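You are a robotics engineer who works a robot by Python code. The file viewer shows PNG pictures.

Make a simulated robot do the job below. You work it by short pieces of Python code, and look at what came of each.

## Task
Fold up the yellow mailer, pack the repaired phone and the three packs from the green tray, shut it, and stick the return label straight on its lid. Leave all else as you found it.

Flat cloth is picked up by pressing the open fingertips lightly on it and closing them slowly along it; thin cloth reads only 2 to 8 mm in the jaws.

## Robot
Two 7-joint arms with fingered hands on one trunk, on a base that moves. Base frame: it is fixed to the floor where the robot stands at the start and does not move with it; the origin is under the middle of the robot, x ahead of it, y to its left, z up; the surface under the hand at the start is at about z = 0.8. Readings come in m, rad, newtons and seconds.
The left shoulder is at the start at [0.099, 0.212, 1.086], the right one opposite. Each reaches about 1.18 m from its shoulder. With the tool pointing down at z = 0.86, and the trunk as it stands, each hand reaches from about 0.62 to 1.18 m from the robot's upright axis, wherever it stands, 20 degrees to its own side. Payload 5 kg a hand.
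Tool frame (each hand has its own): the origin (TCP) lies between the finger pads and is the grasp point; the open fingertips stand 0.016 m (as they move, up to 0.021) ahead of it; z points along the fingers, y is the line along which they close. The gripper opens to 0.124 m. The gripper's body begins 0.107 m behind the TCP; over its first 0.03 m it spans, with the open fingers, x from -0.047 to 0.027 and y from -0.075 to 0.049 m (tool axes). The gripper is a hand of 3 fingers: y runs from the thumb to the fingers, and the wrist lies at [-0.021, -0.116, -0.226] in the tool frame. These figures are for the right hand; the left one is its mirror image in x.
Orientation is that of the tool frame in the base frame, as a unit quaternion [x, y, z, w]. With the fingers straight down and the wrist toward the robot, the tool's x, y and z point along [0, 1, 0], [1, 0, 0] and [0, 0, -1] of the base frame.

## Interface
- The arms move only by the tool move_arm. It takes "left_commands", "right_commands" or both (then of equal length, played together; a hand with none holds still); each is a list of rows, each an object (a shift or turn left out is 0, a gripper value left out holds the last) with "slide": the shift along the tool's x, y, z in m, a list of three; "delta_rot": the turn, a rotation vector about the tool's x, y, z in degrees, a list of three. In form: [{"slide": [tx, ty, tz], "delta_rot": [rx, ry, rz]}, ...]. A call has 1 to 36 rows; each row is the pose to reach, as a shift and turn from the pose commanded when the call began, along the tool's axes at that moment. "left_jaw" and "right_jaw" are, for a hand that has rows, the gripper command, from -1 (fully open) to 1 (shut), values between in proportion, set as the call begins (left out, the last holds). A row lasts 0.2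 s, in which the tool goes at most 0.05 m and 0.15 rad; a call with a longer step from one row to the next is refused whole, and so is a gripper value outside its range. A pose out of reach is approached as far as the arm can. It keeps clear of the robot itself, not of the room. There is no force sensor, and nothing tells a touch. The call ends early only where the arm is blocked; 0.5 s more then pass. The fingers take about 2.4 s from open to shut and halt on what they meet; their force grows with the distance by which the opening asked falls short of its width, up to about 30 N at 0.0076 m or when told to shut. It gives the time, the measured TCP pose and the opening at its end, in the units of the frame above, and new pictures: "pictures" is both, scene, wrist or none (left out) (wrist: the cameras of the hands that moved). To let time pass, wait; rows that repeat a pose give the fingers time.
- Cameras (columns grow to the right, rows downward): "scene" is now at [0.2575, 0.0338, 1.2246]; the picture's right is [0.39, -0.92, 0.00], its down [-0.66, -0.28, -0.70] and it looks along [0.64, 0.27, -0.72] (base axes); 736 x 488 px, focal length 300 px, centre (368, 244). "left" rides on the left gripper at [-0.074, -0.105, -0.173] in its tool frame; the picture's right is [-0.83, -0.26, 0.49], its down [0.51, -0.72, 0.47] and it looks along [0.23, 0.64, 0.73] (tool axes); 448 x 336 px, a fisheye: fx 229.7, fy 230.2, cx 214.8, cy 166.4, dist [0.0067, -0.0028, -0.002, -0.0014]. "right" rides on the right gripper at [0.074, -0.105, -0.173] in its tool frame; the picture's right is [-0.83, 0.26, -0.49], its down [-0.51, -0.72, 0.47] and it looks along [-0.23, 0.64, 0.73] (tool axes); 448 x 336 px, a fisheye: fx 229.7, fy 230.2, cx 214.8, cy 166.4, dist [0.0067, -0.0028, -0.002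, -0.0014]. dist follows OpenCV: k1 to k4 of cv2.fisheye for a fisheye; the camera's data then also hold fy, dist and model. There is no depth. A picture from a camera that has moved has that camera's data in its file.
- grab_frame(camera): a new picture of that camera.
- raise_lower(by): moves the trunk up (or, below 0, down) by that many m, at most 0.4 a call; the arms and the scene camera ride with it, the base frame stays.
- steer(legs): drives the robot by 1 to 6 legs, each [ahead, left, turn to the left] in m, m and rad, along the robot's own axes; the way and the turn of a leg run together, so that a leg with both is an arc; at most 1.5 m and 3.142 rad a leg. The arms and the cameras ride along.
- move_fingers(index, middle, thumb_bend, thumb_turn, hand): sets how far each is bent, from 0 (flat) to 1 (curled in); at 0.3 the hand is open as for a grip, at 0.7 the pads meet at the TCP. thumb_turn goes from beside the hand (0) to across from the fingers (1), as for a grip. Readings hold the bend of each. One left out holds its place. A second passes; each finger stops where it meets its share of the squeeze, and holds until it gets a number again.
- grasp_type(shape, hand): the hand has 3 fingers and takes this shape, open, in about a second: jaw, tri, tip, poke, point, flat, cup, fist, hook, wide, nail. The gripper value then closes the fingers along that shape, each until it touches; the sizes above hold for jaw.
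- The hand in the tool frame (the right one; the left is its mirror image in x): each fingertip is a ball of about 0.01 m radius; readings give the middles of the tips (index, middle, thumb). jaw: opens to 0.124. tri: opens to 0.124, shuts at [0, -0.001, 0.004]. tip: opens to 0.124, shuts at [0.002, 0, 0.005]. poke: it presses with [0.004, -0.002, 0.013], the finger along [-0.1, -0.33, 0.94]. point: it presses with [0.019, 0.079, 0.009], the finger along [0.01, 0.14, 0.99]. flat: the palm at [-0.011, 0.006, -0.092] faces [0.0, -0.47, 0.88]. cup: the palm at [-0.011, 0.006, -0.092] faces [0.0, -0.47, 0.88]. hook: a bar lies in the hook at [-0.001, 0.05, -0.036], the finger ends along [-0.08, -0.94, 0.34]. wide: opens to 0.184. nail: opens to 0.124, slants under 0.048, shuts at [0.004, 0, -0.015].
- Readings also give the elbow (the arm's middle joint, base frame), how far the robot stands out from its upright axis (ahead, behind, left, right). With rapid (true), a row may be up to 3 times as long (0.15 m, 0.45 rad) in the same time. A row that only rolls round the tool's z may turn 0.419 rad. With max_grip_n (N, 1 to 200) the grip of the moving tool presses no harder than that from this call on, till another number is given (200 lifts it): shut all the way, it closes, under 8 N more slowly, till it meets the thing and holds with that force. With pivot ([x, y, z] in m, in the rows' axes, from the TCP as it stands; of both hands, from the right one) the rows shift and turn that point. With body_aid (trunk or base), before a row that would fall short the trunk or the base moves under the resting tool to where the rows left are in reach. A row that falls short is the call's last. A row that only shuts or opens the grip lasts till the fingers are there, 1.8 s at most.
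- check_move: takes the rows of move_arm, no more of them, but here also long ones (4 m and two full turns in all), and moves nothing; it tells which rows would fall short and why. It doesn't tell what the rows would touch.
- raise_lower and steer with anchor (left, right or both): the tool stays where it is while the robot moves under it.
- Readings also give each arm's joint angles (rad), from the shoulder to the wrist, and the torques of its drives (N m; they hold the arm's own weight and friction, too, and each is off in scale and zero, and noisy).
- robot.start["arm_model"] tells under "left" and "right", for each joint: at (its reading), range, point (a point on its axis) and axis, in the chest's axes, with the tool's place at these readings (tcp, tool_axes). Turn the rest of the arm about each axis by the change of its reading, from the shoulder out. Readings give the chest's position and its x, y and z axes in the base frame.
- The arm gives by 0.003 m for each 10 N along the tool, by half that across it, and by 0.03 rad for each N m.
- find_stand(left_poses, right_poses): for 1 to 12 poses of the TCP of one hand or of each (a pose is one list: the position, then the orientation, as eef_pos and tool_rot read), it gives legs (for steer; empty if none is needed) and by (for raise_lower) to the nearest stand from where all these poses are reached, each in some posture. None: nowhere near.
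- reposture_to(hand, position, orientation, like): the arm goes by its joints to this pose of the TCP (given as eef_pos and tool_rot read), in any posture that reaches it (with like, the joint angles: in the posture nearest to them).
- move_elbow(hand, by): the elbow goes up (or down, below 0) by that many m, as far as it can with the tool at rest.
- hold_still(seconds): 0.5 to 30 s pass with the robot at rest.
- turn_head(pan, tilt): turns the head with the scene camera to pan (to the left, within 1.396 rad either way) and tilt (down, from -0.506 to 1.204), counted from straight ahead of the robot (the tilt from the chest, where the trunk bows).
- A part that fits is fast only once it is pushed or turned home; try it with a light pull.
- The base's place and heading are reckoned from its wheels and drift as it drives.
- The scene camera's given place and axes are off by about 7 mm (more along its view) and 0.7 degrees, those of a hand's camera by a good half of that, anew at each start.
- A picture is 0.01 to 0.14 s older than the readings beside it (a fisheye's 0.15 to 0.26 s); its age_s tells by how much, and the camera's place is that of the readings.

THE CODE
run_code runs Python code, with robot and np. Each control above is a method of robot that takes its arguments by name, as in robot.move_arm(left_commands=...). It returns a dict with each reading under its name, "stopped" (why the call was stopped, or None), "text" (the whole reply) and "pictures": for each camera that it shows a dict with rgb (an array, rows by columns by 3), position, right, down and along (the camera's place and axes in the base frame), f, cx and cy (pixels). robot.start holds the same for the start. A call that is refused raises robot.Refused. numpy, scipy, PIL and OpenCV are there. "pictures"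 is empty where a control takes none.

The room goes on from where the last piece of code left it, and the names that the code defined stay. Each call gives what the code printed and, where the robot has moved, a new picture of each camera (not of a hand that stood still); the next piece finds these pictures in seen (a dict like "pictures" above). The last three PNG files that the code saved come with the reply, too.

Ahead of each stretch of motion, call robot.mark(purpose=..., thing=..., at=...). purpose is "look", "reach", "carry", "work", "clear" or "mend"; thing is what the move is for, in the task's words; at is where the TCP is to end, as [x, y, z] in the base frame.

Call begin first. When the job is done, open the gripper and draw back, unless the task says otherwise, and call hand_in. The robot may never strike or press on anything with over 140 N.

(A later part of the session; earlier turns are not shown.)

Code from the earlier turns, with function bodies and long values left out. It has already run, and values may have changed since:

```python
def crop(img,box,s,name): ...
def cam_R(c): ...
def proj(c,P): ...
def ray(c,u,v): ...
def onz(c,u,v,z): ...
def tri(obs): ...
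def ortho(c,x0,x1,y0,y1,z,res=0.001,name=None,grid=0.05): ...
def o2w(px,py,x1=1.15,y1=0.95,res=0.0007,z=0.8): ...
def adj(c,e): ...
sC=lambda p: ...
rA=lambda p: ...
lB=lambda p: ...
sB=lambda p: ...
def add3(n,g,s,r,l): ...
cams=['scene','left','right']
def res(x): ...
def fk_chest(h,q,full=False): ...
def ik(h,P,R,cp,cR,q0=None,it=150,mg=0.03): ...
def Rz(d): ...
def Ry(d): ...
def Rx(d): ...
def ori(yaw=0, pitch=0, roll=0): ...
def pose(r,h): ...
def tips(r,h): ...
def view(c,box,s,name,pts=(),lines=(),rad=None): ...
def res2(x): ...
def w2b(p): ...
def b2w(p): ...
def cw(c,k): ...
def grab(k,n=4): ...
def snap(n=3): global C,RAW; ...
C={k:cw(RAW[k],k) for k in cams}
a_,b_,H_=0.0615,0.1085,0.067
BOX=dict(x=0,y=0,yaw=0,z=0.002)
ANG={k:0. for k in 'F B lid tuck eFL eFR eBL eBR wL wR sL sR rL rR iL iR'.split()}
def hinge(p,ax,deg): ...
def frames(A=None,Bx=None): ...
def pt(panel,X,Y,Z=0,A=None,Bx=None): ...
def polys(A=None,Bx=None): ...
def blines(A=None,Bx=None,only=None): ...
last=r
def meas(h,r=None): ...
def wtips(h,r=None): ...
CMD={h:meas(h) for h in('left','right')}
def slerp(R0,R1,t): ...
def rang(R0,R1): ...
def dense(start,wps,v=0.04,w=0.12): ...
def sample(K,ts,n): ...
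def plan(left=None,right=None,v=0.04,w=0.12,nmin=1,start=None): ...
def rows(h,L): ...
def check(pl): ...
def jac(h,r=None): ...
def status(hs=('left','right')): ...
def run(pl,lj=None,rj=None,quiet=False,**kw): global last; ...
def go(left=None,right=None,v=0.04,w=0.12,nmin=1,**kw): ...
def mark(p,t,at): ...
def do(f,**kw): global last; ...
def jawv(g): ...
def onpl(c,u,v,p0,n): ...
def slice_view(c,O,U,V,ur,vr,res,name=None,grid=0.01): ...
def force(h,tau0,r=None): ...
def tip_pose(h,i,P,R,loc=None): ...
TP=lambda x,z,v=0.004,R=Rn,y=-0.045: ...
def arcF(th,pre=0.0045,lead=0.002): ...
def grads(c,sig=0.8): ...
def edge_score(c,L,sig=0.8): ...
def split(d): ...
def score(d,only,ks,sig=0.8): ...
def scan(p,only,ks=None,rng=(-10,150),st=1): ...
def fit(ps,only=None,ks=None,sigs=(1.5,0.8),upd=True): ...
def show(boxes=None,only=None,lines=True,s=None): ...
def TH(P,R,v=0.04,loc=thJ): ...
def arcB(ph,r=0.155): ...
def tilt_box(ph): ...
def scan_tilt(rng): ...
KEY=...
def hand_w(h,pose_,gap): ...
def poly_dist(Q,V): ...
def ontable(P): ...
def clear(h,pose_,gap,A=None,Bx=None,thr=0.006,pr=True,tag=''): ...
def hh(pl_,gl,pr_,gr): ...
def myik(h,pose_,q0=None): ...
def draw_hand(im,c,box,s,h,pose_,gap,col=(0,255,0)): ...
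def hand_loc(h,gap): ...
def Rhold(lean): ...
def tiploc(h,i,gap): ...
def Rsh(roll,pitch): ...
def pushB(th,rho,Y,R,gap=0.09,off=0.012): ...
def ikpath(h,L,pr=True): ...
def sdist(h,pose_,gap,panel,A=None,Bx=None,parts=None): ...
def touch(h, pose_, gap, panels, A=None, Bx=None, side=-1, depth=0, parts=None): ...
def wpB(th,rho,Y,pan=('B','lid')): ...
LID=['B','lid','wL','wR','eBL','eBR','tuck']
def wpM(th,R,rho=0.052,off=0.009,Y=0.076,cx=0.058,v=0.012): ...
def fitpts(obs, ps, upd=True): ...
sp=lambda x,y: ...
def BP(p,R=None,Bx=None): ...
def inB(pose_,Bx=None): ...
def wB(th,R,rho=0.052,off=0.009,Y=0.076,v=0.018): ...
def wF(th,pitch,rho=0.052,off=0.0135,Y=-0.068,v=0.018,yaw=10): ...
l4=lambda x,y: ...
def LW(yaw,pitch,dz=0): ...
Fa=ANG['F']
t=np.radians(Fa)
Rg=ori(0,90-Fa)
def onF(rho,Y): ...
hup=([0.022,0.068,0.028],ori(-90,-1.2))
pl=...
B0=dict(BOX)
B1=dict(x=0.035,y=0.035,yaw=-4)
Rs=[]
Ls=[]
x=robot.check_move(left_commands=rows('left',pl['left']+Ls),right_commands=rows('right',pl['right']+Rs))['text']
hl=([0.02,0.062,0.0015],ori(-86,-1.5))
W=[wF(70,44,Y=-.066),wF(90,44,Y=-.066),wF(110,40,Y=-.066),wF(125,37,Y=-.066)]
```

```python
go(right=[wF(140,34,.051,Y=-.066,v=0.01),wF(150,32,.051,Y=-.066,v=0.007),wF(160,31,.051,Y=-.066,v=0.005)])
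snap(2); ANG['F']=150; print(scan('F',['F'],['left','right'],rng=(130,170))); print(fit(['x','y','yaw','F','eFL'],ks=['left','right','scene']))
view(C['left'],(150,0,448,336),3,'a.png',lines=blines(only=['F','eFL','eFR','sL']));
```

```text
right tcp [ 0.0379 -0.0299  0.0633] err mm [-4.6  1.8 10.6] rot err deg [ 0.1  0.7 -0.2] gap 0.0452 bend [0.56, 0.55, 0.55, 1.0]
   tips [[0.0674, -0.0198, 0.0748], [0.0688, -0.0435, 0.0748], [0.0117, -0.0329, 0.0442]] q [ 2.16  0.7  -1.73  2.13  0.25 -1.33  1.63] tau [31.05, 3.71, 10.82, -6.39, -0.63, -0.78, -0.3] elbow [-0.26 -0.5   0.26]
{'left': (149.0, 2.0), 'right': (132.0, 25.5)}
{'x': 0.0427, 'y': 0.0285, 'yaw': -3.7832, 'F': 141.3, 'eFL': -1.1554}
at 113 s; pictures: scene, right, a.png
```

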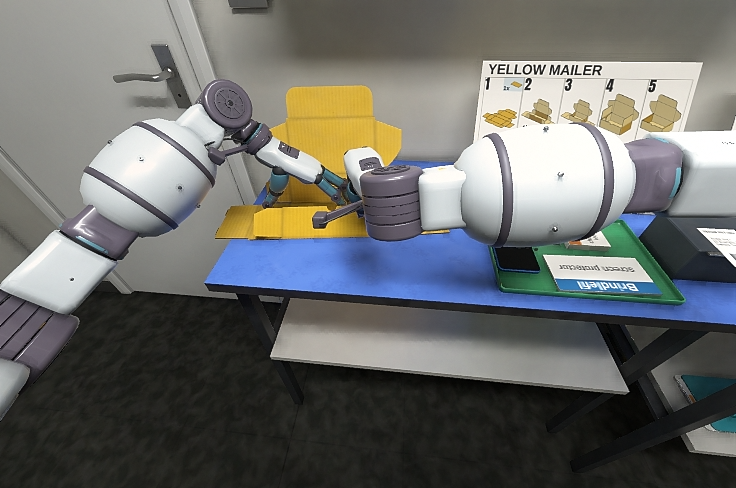

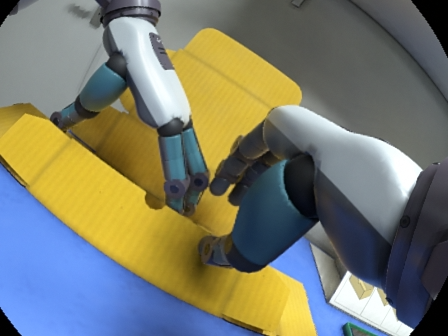

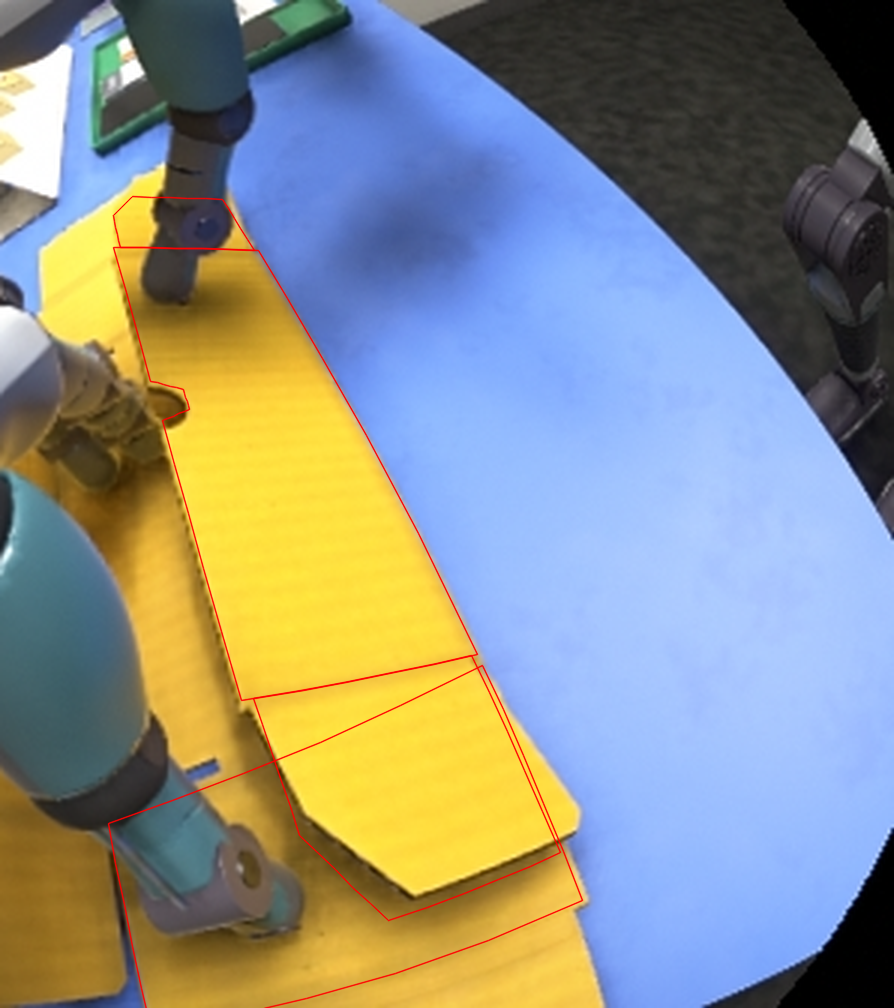

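```python
RE=Rsh(62,0)
mark('clear','yellow mailer',BP([0,-0.23,0.085])[0])
go(right=[wF(135,34,.05,Y=-.066,v=0.012),wF(110,38,.05,Y=-.066),wF(85,42,.05,Y=-.066),wF(62,44,.052,Y=-.07,off=0.018)],quiet=True)
snap(2); ANG.update(F=72,eFL=0); print(fit(['x','y','yaw','F','B'],sigs=(2.5,1.5,.8))); print(fit(['eFL','eFR','eBL','eBR']))
show({'scene':(150,40,500,320)})
```

```text
{'x': 0.0373, 'y': 0.0288, 'yaw': -3.5045, 'F': 78.918, 'B': 63.5806}
{'eFL': -1.667, 'eFR': -3.8722, 'eBL': -8.0994, 'eBR': -0.3666}
at 115 s; pictures: scene, right, a.png, b.png, c.png
```

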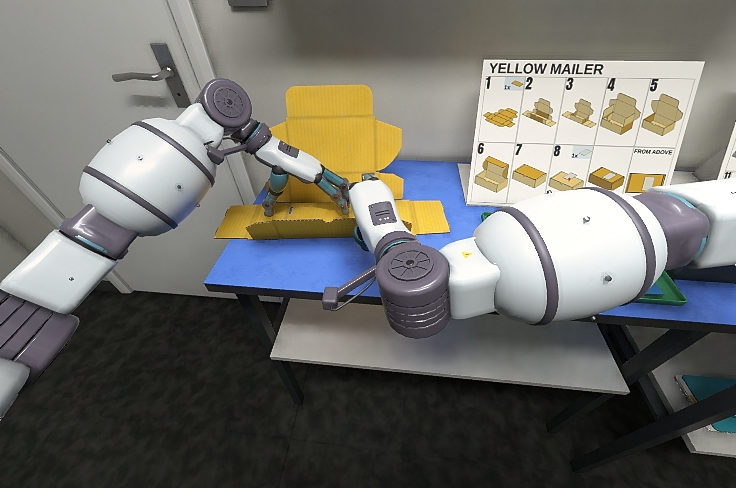

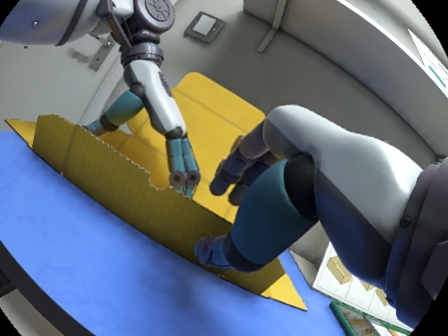

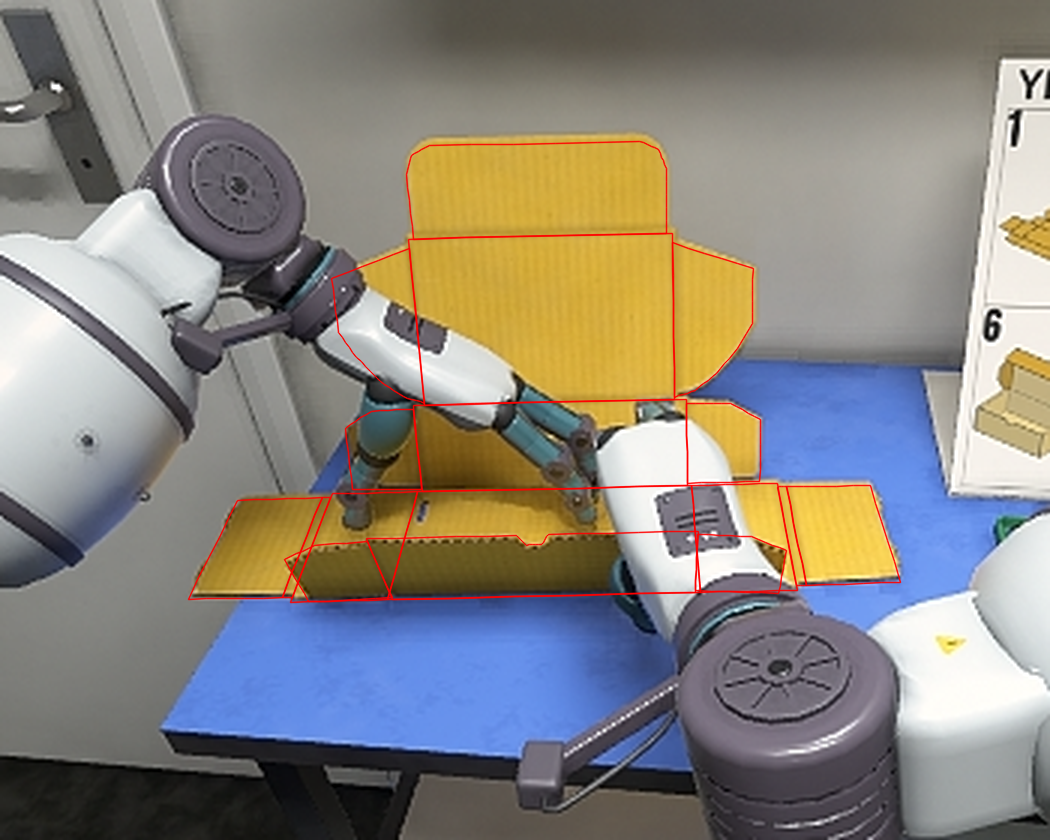

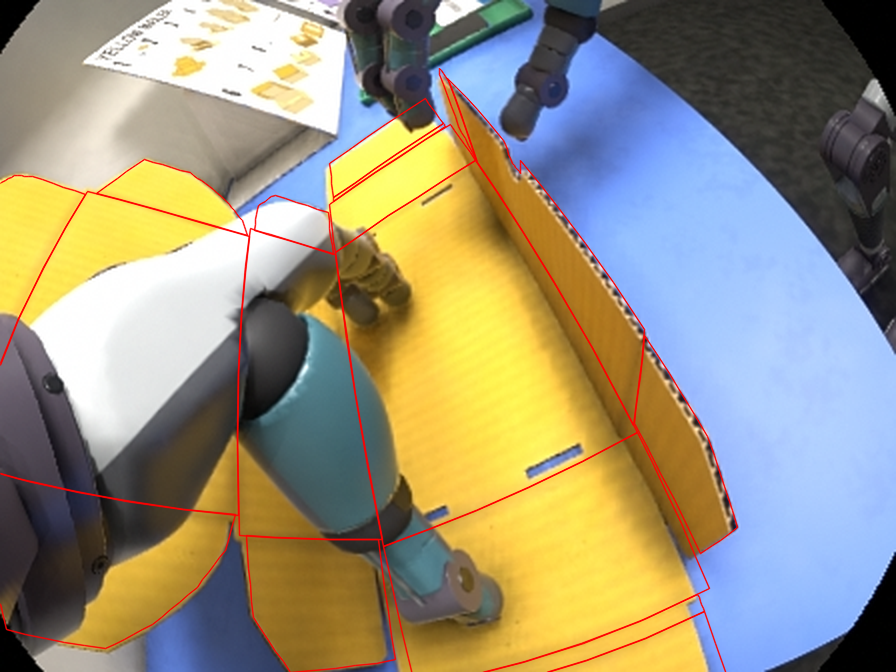

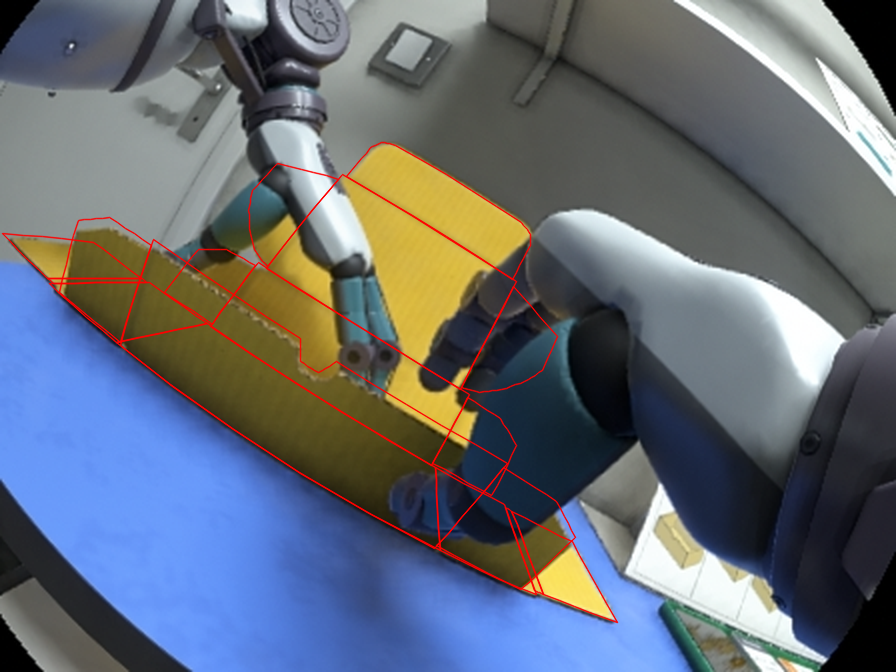

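```python
ANG.update(F=73,B=65,eFL=0,eFR=0,eBL=0,eBR=0); BOX.update(x=0.043,y=0.03,yaw=-4)
print(fit(['x','y','yaw','F','B'],sigs=(1.2,.8)),score({},None,cams))
KEY[0.184]=dict(t=(0.104,-0.019),d=(0.091,-0.032),p=(0.07,-0.052),tt=(-0.101,-0.02),ti=(-0.089,-0.04),tm=(-0.073,-0.066))
def solve_ears(h,pose_,gap,side,A0=None,lo=0):
    # least ear angles that keep them off the hand
    out={}
    for e in('eF'+side,'eB'+side):
        for ang in range(175,lo-1,-2):
            q,Rr,dd,T=sdist(h,pose_,gap,e,{**(A0 or {}),e:ang})
            if (np.hypot(dd,q[:,2]+0.0015)-Rr-0.0015).min()<0: break
        out[e]=ang
    return out
RE=Rsh(62,0)
for Y,z,X,gap in [(-0.2,.05,.005,.184),(-0.125,.025,.005,.184),(-0.125,.025,0,.15),(-0.135,.033,0,.12),(-0.14,.036,0,.08),(-0.125,.036,0,.05),(-0.11,.036,0,.04),(-0.09,.036,0,.04),(-0.075,.036,0,.06),(-0.07,.036,0,.08),(-0.068,.036,0,.1)]:
    p=BP([X,Y,z],RE); A0=dict(F=80,B=80) if gap<0.15 else {}
    print(Y,gap,solve_ears('right',p,gap,'R',A0),[c for c in clear('right',p,gap,A0,pr=False) if '-e' not in c or gap>.15],hh(CMD['left'],.15,p,gap),myik('right',p)[1:])
```

```text
{'x': 0.037, 'y': 0.029, 'yaw': -3.4178, 'F': 79.0551, 'B': 63.7858} 1036.6631930717567
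-0.2 0.184 {'eFR': 1, 'eBR': 1} [] ('md2', 'ix3', 0.19) (0.0001, array([-0.41, -0.64,  0.31]))
-0.125 0.184 {'eFR': 7, 'eBR': 21} ['th2-eFR(out) -5', 'ix2-eBR(in) -10'] ('md2', 'ix3', 0.117) (0.0001, array([-0.38, -0.61,  0.24]))
-0.125 0.15 {'eFR': 11, 'eBR': 33} ['md3-table 4'] ('md2', 'ix3', 0.094) (0.0001, array([-0.38, -0.62,  0.24]))
-0.135 0.12 {'eFR': 23, 'eBR': 27} [] ('md2', 'ix3', 0.093) (0.0001, array([-0.38, -0.62,  0.25]))
-0.14 0.08 {'eFR': 49, 'eBR': 55} [] ('md2', 'ix3', 0.094) (0.0001, array([-0.39, -0.62,  0.26]))
-0.125 0.05 {'eFR': 85, 'eBR': 89} [] ('md2', 'ix3', 0.08) (0.0001, array([-0.38, -0.62,  0.25]))
-0.11 0.04 {'eFR': 111, 'eBR': 113} [] ('md2', 'ix3', 0.066) (0.0002, array([-0.37, -0.61,  0.24]))
-0.09 0.04 {'eFR': 137, 'eBR': 147} [] ('md2', 'ix3', 0.047) (0.0001, array([-0.36, -0.6 ,  0.23]))
-0.075 0.06 {'eFR': 175, 'eBR': 175} ['th1-F(in) 2', 'md2-B(in) -3'] ('md2', 'ix3', 0.031) (0.0001, array([-0.35, -0.59,  0.23]))
-0.07 0.08 {'eFR': 175, 'eBR': 175} ['th2-F(in) -4', 'md2-B(in) -9', 'ix2-lid(in) 6'] ('md2', 'ix3', 0.026) (0.0, array([-0.35, -0.59,  0.22]))
-0.068 0.1 {'eFR': 175, 'eBR': 175} ['th3-F(in) -7', 'md2-B(in) -9'] ('md2', 'ix3', 0.027) (0.0, array([-0.35, -0.59,  0.22]))
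at 115 s; pictures: none, as the robot has not moved
```

```python
def slot_lines(Bx=None):
    T=frames(None,Bx)['base']; L=[]
    for sx in(1,-1):
        for sy in(1,-1):
            Q=[(T@[sx*x,sy*y,0,1])[:3] for x,y in((.019,.0998),(.044,.0998),(.044,.1042),(.019,.1042))]
            L+=[(Q[i],Q[(i+1)%4]) for i in range(4)]
    return L
def score(d,only,ks,sig=0.8):
    A,Bx=split(d); L=blines(A,Bx,only=only)
    if only is None or 'base' in only: L=L+slot_lines(Bx)*3
    return sum(edge_score(C[k],L,sig) for k in ks)
BOX.update(x=0.043,y=0.03,yaw=-4)
print(fit(['x','y','yaw'],only=['base','sL','sR','iL','iR'],sigs=(1.2,.8)))
print(scan('F',['F','eFL','eFR'],rng=(60,90)),scan('B',LID,rng=(55,85)))
ANG.update(F=74,B=65)
RE=Rsh(62,0)
pl=plan(right=[(*BP([-0.10,-0.11,0.085],ori(8,40)),0.03),(BP([-0.07,-0.2,0.095])[0],slerp(BP([0,0,0],ori(8,40))[1],BP([0,0,0],RE)[1],0.6)),(*BP([0.004,-0.215,0.075],RE),0.035)])
print([(i,c) for i,p in enumerate(pl['right']) for c in clear('right',p,0.045,pr=False)]); ikpath('right',pl['right'])
x=robot.check_move(right_commands=rows('right',pl['right']))['text']; print(x)
view(C['left'],(150,0,448,336),3,'a.png',lines=blines()+slot_lines());
```

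```text
{'x': 0.0372, 'y': 0.0295, 'yaw': -3.8281}
{'scene': (77.0, 33.7), 'left': (80.0, 43.4), 'right': (72.0, 14.7)} {'scene': (66.0, 19.2), 'left': (63.0, 27.1), 'right': (64.0, 39.7)}
[]
right end q [ 2.61  1.1  -2.37  1.93  1.23  0.09  1.62] worst 0.0002 elbow [-0.41 -0.63  0.36]
every row is in reach
right fingertips at the last pose, as now bent (base frame): [[0.774, 0.391, 0.88], [0.778, 0.38, 0.858], [0.713, 0.364, 0.873]]
at 115 s; pictures: scene, a.png
```

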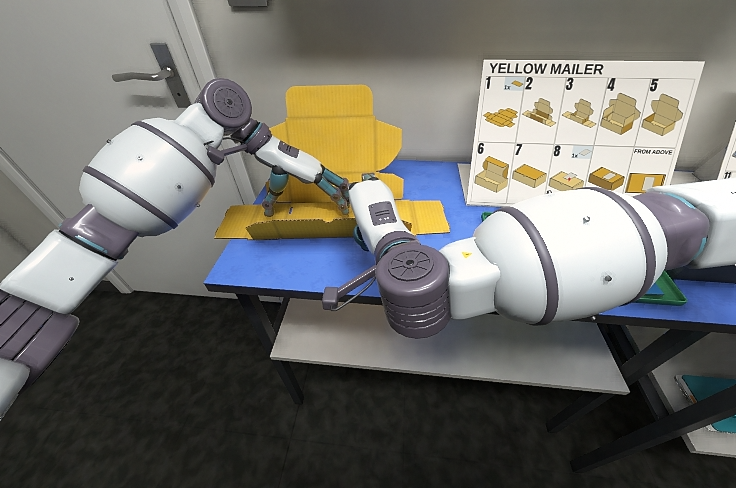

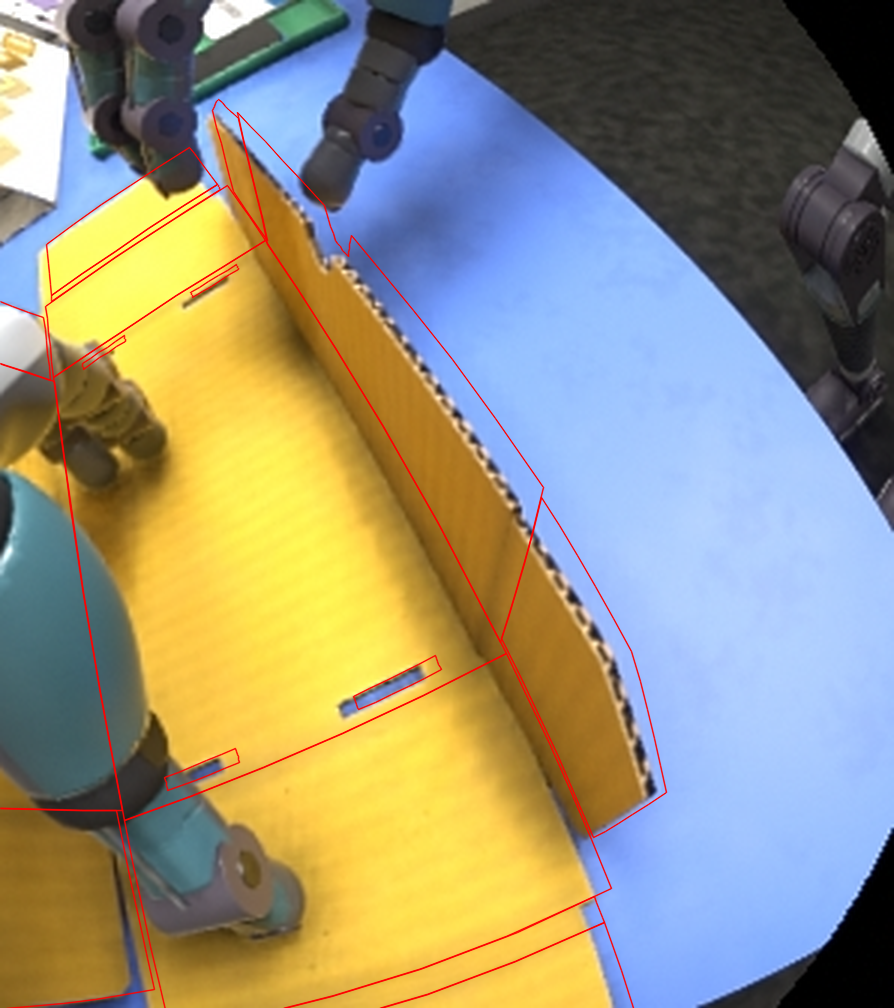

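```python
BOX.update(x=0.039); ANG.update(F=76,B=64)
mark('reach','yellow mailer',BP([0.004,-0.135,0.03])[0])
run(pl,quiet=True)
do('grasp_type',shape='wide',hand='right')
go(right=[(*BP([0.005,-0.175,0.045],RE),0.015)],nmin=4,rj=-1)
print(last['right_fingertips'])
snap(2); print(fit(['x','y','yaw','F','B'],sigs=(1.2,.8))); show({'scene':(150,40,600,320)})
print([inB((t,np.eye(3)))[0] for t in wtips('right')])
```

```text
right tcp [ 0.0332 -0.1451  0.0452] err mm [0.9 0.3 0.2] rot err deg [ 0.  -0.3 -0.1] gap 0.183 bend [0.14, 0.16, 0.0, 1.0]
   tips [[0.1329, -0.1654, 0.0616], [0.1333, -0.1763, 0.0399], [-0.0708, -0.1552, 0.054]] q [ 2.13  1.12 -1.83  1.92  1.08 -0.1   1.62] tau [33.15, 3.02, 18.88, 1.9, -0.03, 1.73, -0.16] elbow [-0.41 -0.63  0.26]
[[0.0078, 0.1009, -0.0193], [-0.0165, 0.1019, -0.0187], [0.0002, -0.1031, -0.0195]]
{'x': 0.0407, 'y': 0.0302, 'yaw': -3.4346, 'F': 75.3519, 'B': 64.7324}
[array([ 0.1038, -0.1897,  0.0616]), array([ 0.1048, -0.2006,  0.0399]), array([-0.1002, -0.1917,  0.054 ])]
at 121 s; pictures: scene, right, a.png, b.png, c.png
```

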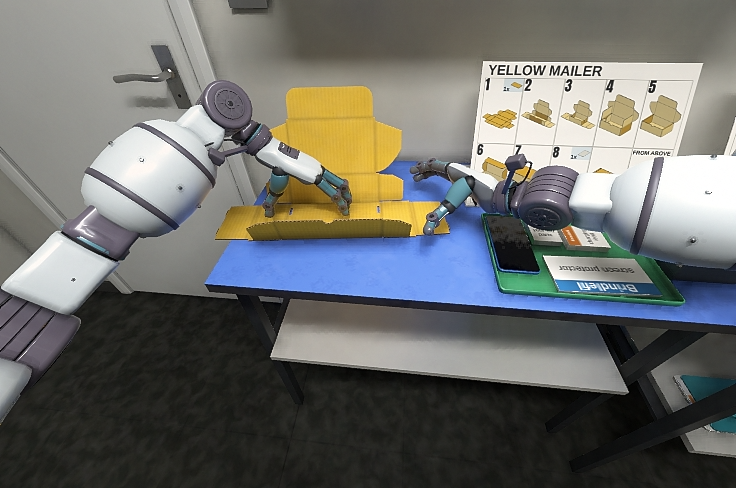

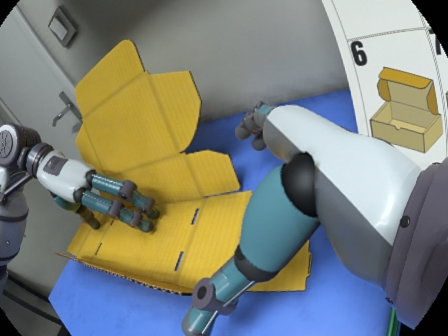

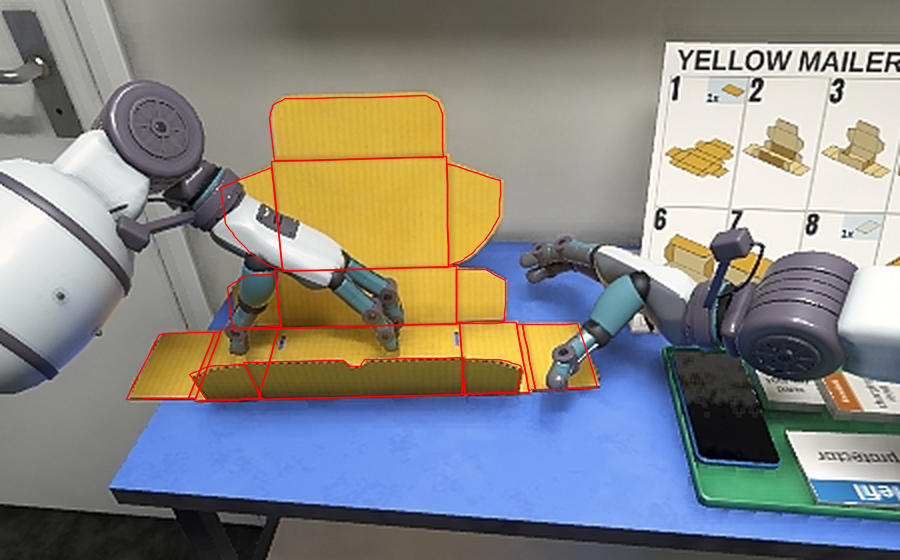

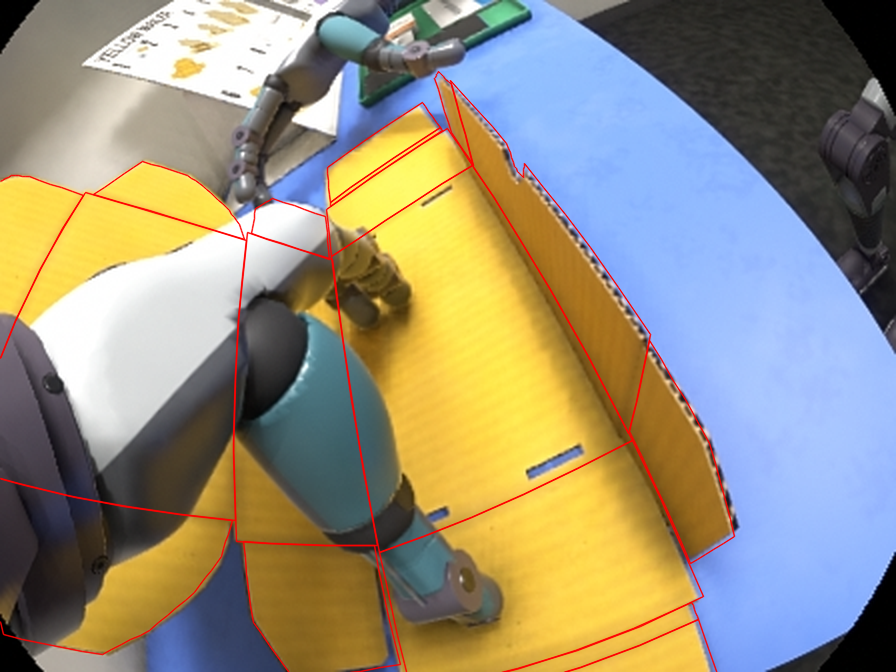

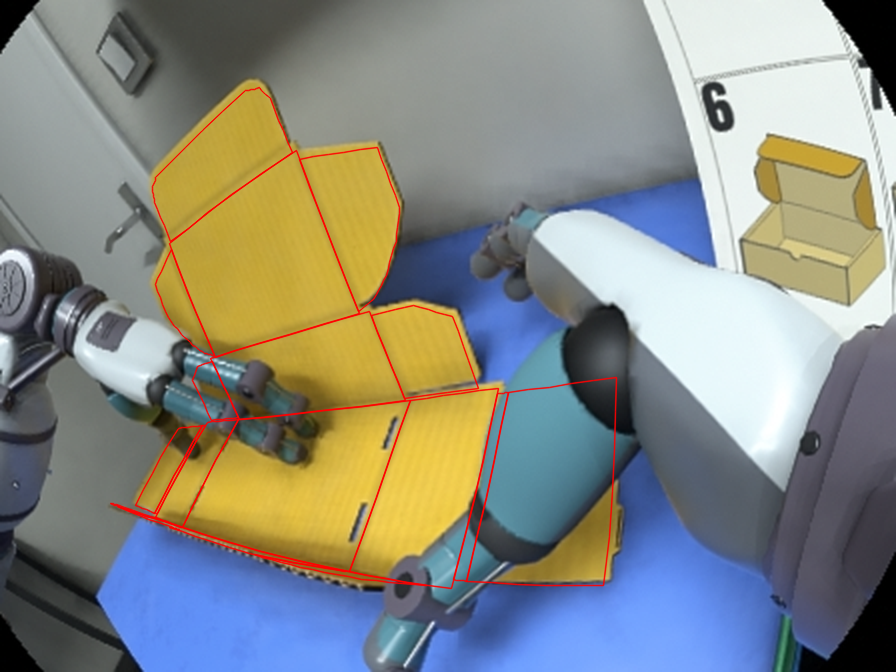

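```python
jw=lambda g: float(np.clip(1-2*g/0.184,-1,1))
mark('work','yellow mailer',BP([0,-0.075,0.036])[0])
go(right=[(*BP([0.009,-0.134,0.024],RE),0.015)],quiet=True)
pl=plan(right=[(*BP([0.006,-0.137,0.026],RE),0.003),(*BP([0.002,-0.144,0.034],RE),0.003),(*BP([0,-0.135,0.036],RE),0.004)],nmin=10)
run(pl,rj=jw(0.045)); print(last['right_fingertips'])
snap(2); ANG.update(eFR=70,eBR=75); print(scan('B',['lid','wL','wR','tuck'],rng=(55,105)),scan('F',['F','eFL'],rng=(60,105)))
show({'scene':(200,60,550,300)},lines=False)
```

```text
right tcp [ 0.0346 -0.1066  0.0351] err mm [ 2.  -2.  -0.9] rot err deg [-0.  -0.1 -0.1] gap 0.0698 bend [0.49, 0.58, 0.4, 1.0]
   tips [[0.0741, -0.0992, 0.0394], [0.0634, -0.1132, 0.0211], [-0.0065, -0.0989, 0.0316]] q [ 1.93  1.07 -1.61  1.92  0.93 -0.2   1.71] tau [34.24, 5.43, 19.73, 5.54, -0.05, 2.12, -0.14] elbow [-0.39 -0.62  0.22]
[[0.0083, 0.039, 0.0067], [-0.0147, 0.0291, 0.0023], [-0.0006, -0.0415, 0.0062]]
{'scene': (88.0, 45.5), 'left': (102.0, 15.7), 'right': (89.0, 51.1)} {'scene': (91.0, 10.3), 'left': (91.0, 23.9), 'right': (97.0, 12.4)}
at 125 s; pictures: scene, right, a.png, b.png, c.png
```

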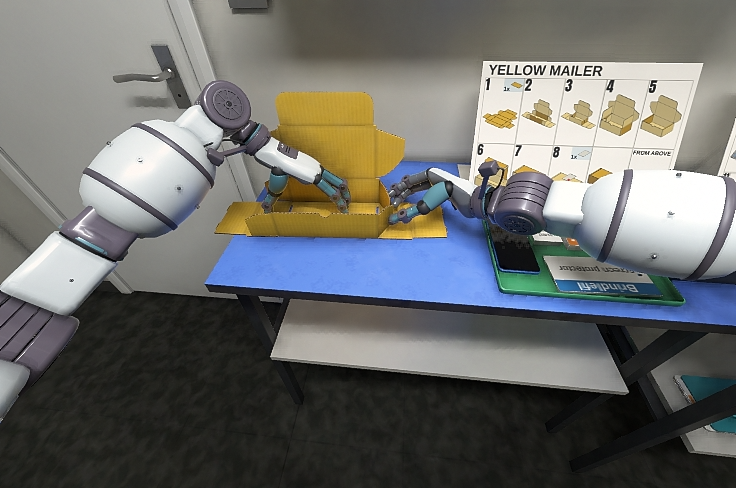

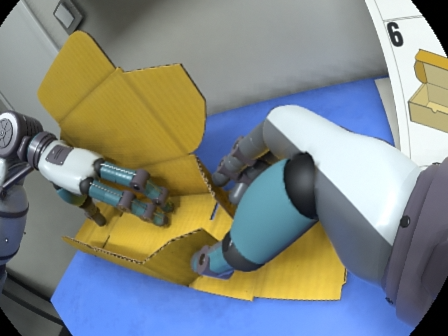

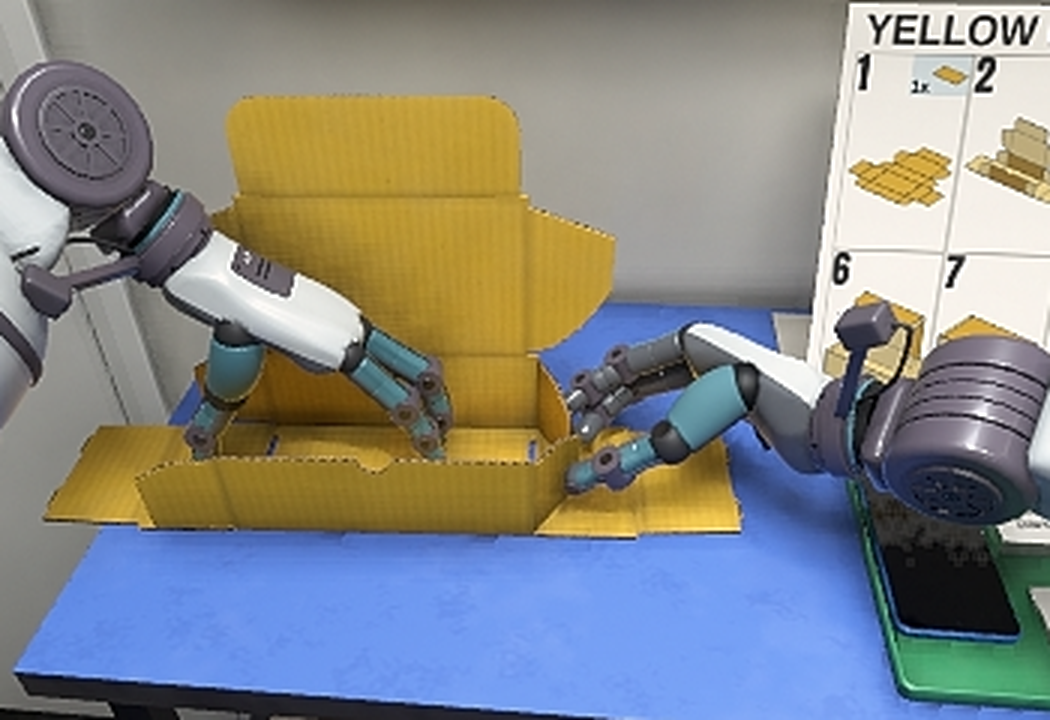

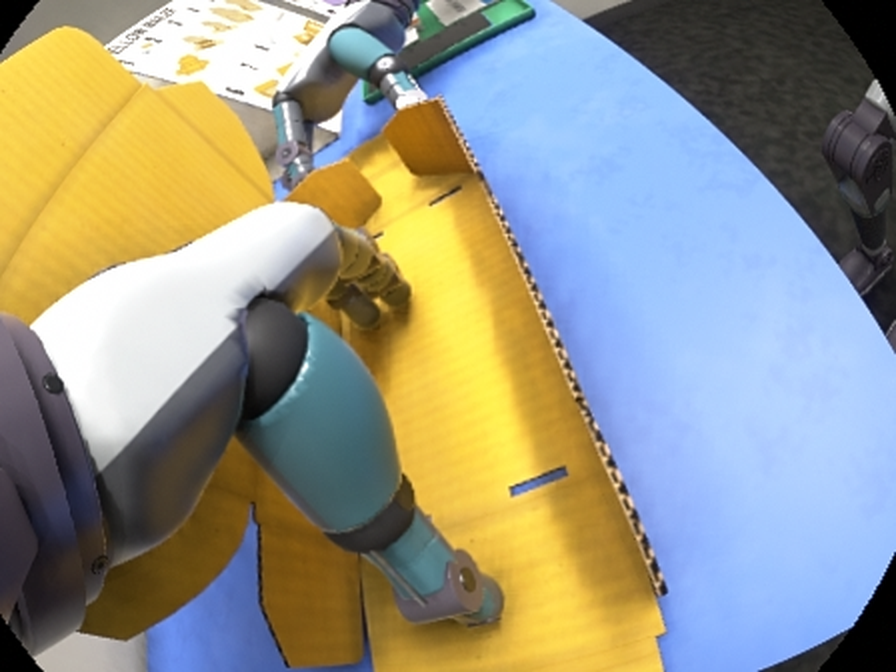

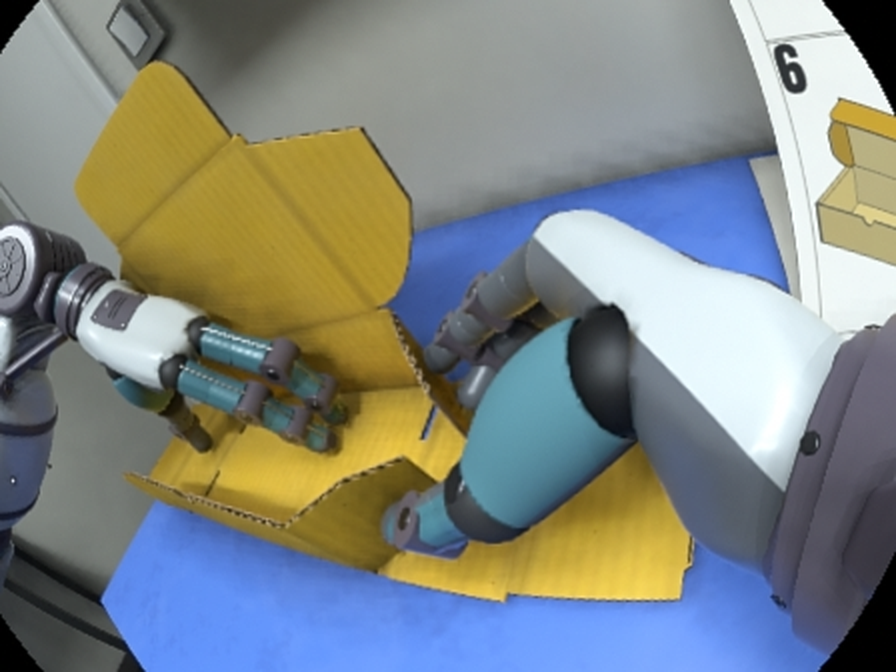

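```python
go(right=[(*BP([0,-0.125,0.038],RE),0.004),(*BP([0,-0.105,0.04],RE),0.007),(*BP([0,-0.088,0.04],RE),0.007)],rj=jw(0.036)); print(last['right_fingertips'])
snap(2); print(scan('B',['lid','wL','wR','tuck'],rng=(55,105)),scan('F',['F','eFL'],rng=(60,105)))
show({'scene':(200,60,550,300)},lines=False)
```

```text
right tcp [ 0.0373 -0.0569  0.0407] err mm [1.9 0.7 0.7] rot err deg [-0.  -0.2  0.1] gap 0.0358 bend [0.64, 0.62, 0.58, 1.0]
   tips [[0.0597, -0.0505, 0.0456], [0.0607, -0.0623, 0.026], [0.013, -0.053, 0.0409]] q [ 1.84  0.99 -1.47  1.93  0.81 -0.3   1.8 ] tau [35.35, 6.68, 19.52, 4.75, -0.21, 1.74, -0.07] elbow [-0.37 -0.6   0.19]
[[0.0079, 0.022, 0.0046], [-0.0149, 0.0236, 0.0034], [0.0014, -0.0245, 0.0021]]
{'scene': (75.0, 8.4), 'left': (104.0, 16.1), 'right': (71.0, 22.9)} {'scene': (75.0, 23.8), 'left': (80.0, 15.7), 'right': (70.0, 19.3)}
at 127 s; pictures: scene, right, a.png, b.png, c.png
```

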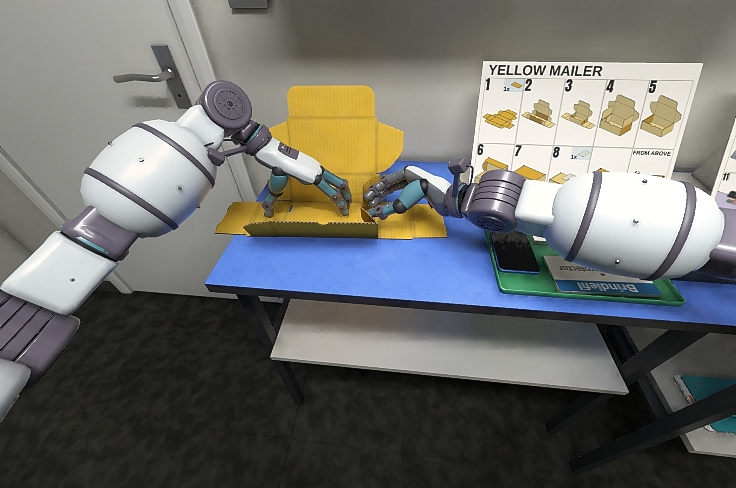

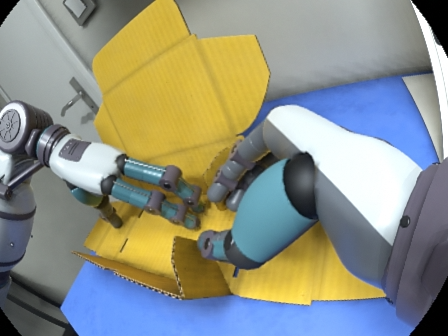

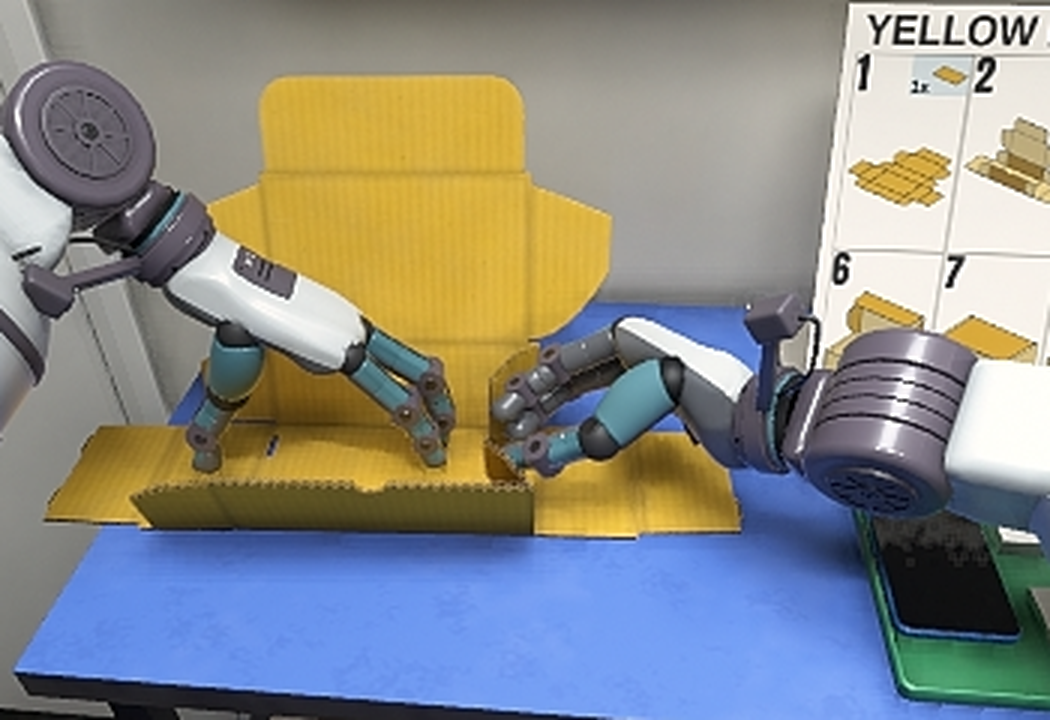

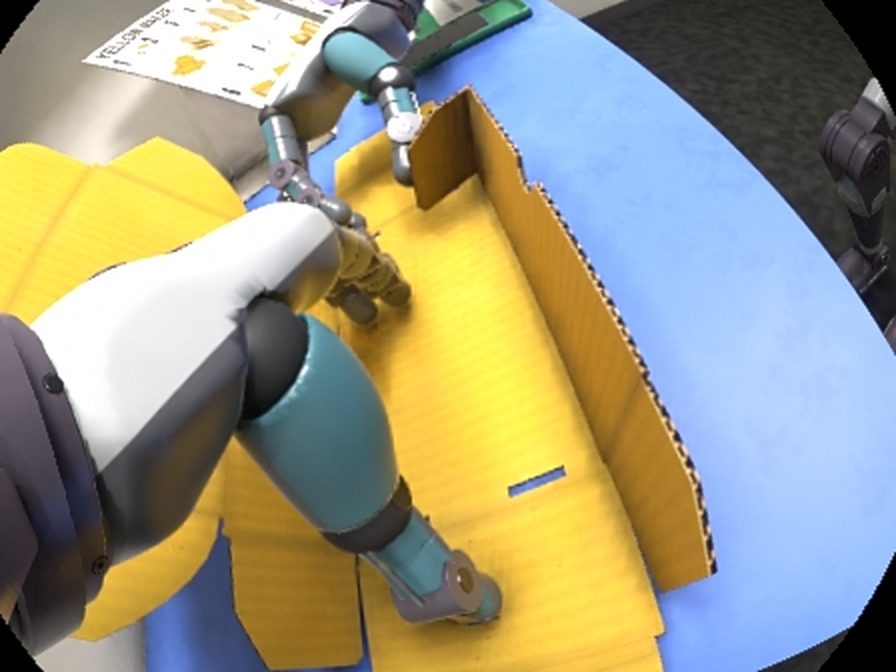

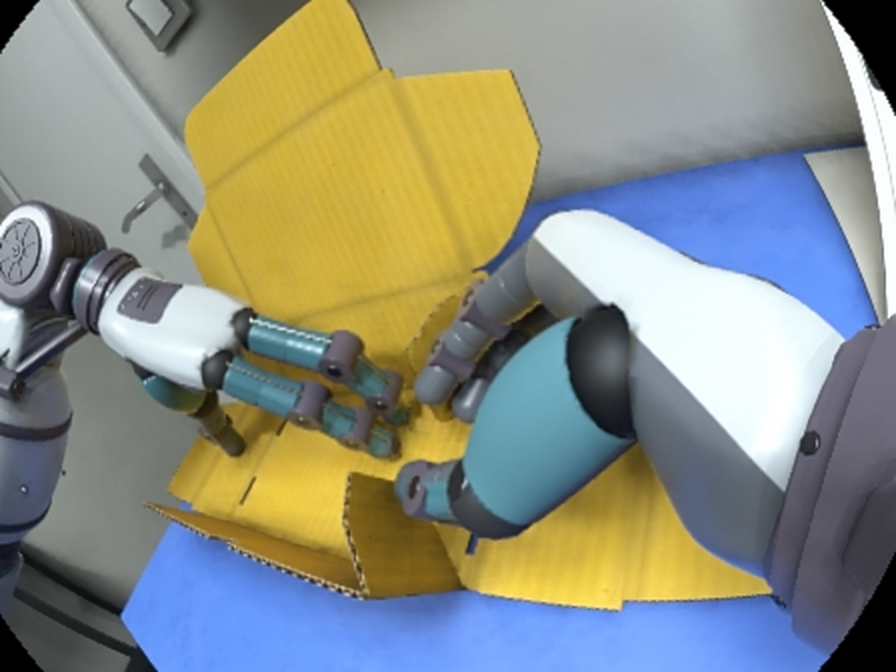

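```python
go(right=[(*BP([-0.005,-0.072,0.034],RE),0.004)],nmin=6,rj=jw(0.078)); print(last['right_fingertips'])
snap(2); 
print(scan('B',['lid','wL','wR','tuck'],rng=(45,95)),scan('F',['F','eFL'],rng=(50,95)))
ANG.update(F=68,B=62); print(fit(['F','B'],only=['F','eFL','B','lid','wL','wR','tuck'],sigs=(2.5,1.5,.8)))
print(scan('eFR',['eFR'],rng=(110,178)),scan('eBR',['eBR'],rng=(110,178)))
ANG.update(eFR=155,eBR=160)
show({'scene':(200,60,550,300)},only=['eFR','eBR','F','B'])
```

```text
right tcp [ 0.033  -0.0416  0.0349] err mm [ 1.6 -0.3  0.9] rot err deg [-0.1 -0.2  0.1] gap 0.0564 bend [0.53, 0.48, 0.55, 1.0]
   tips [[0.0694, -0.0357, 0.0393], [0.0756, -0.0466, 0.0191], [0.0019, -0.0371, 0.0346]] q [ 1.78  0.97 -1.42  1.94  0.75 -0.34  1.83] tau [34.45, 7.42, 18.55, 4.18, -0.27, 1.49, -0.19] elbow [-0.37 -0.59  0.17]
[[0.0075, 0.036, 0.0051], [-0.0153, 0.0428, 0.0053], [0.0011, -0.0313, 0.0025]]
{'scene': (92.0, 24.2), 'left': (49.0, 14.1), 'right': (47.0, 23.3)} {'scene': (63.0, 30.8), 'left': (70.0, 12.5), 'right': (60.0, 13.7)}
{'F': 62.9908, 'B': 46.9974}
{'scene': (153.0, 3.5), 'left': (157.0, 5.2), 'right': (173.0, 5.2)} {'scene': (157.0, 3.6), 'left': (165.0, 3.8), 'right': (177.0, 2.6)}
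at 130 s; pictures: scene, right, a.png, b.png, c.png
```

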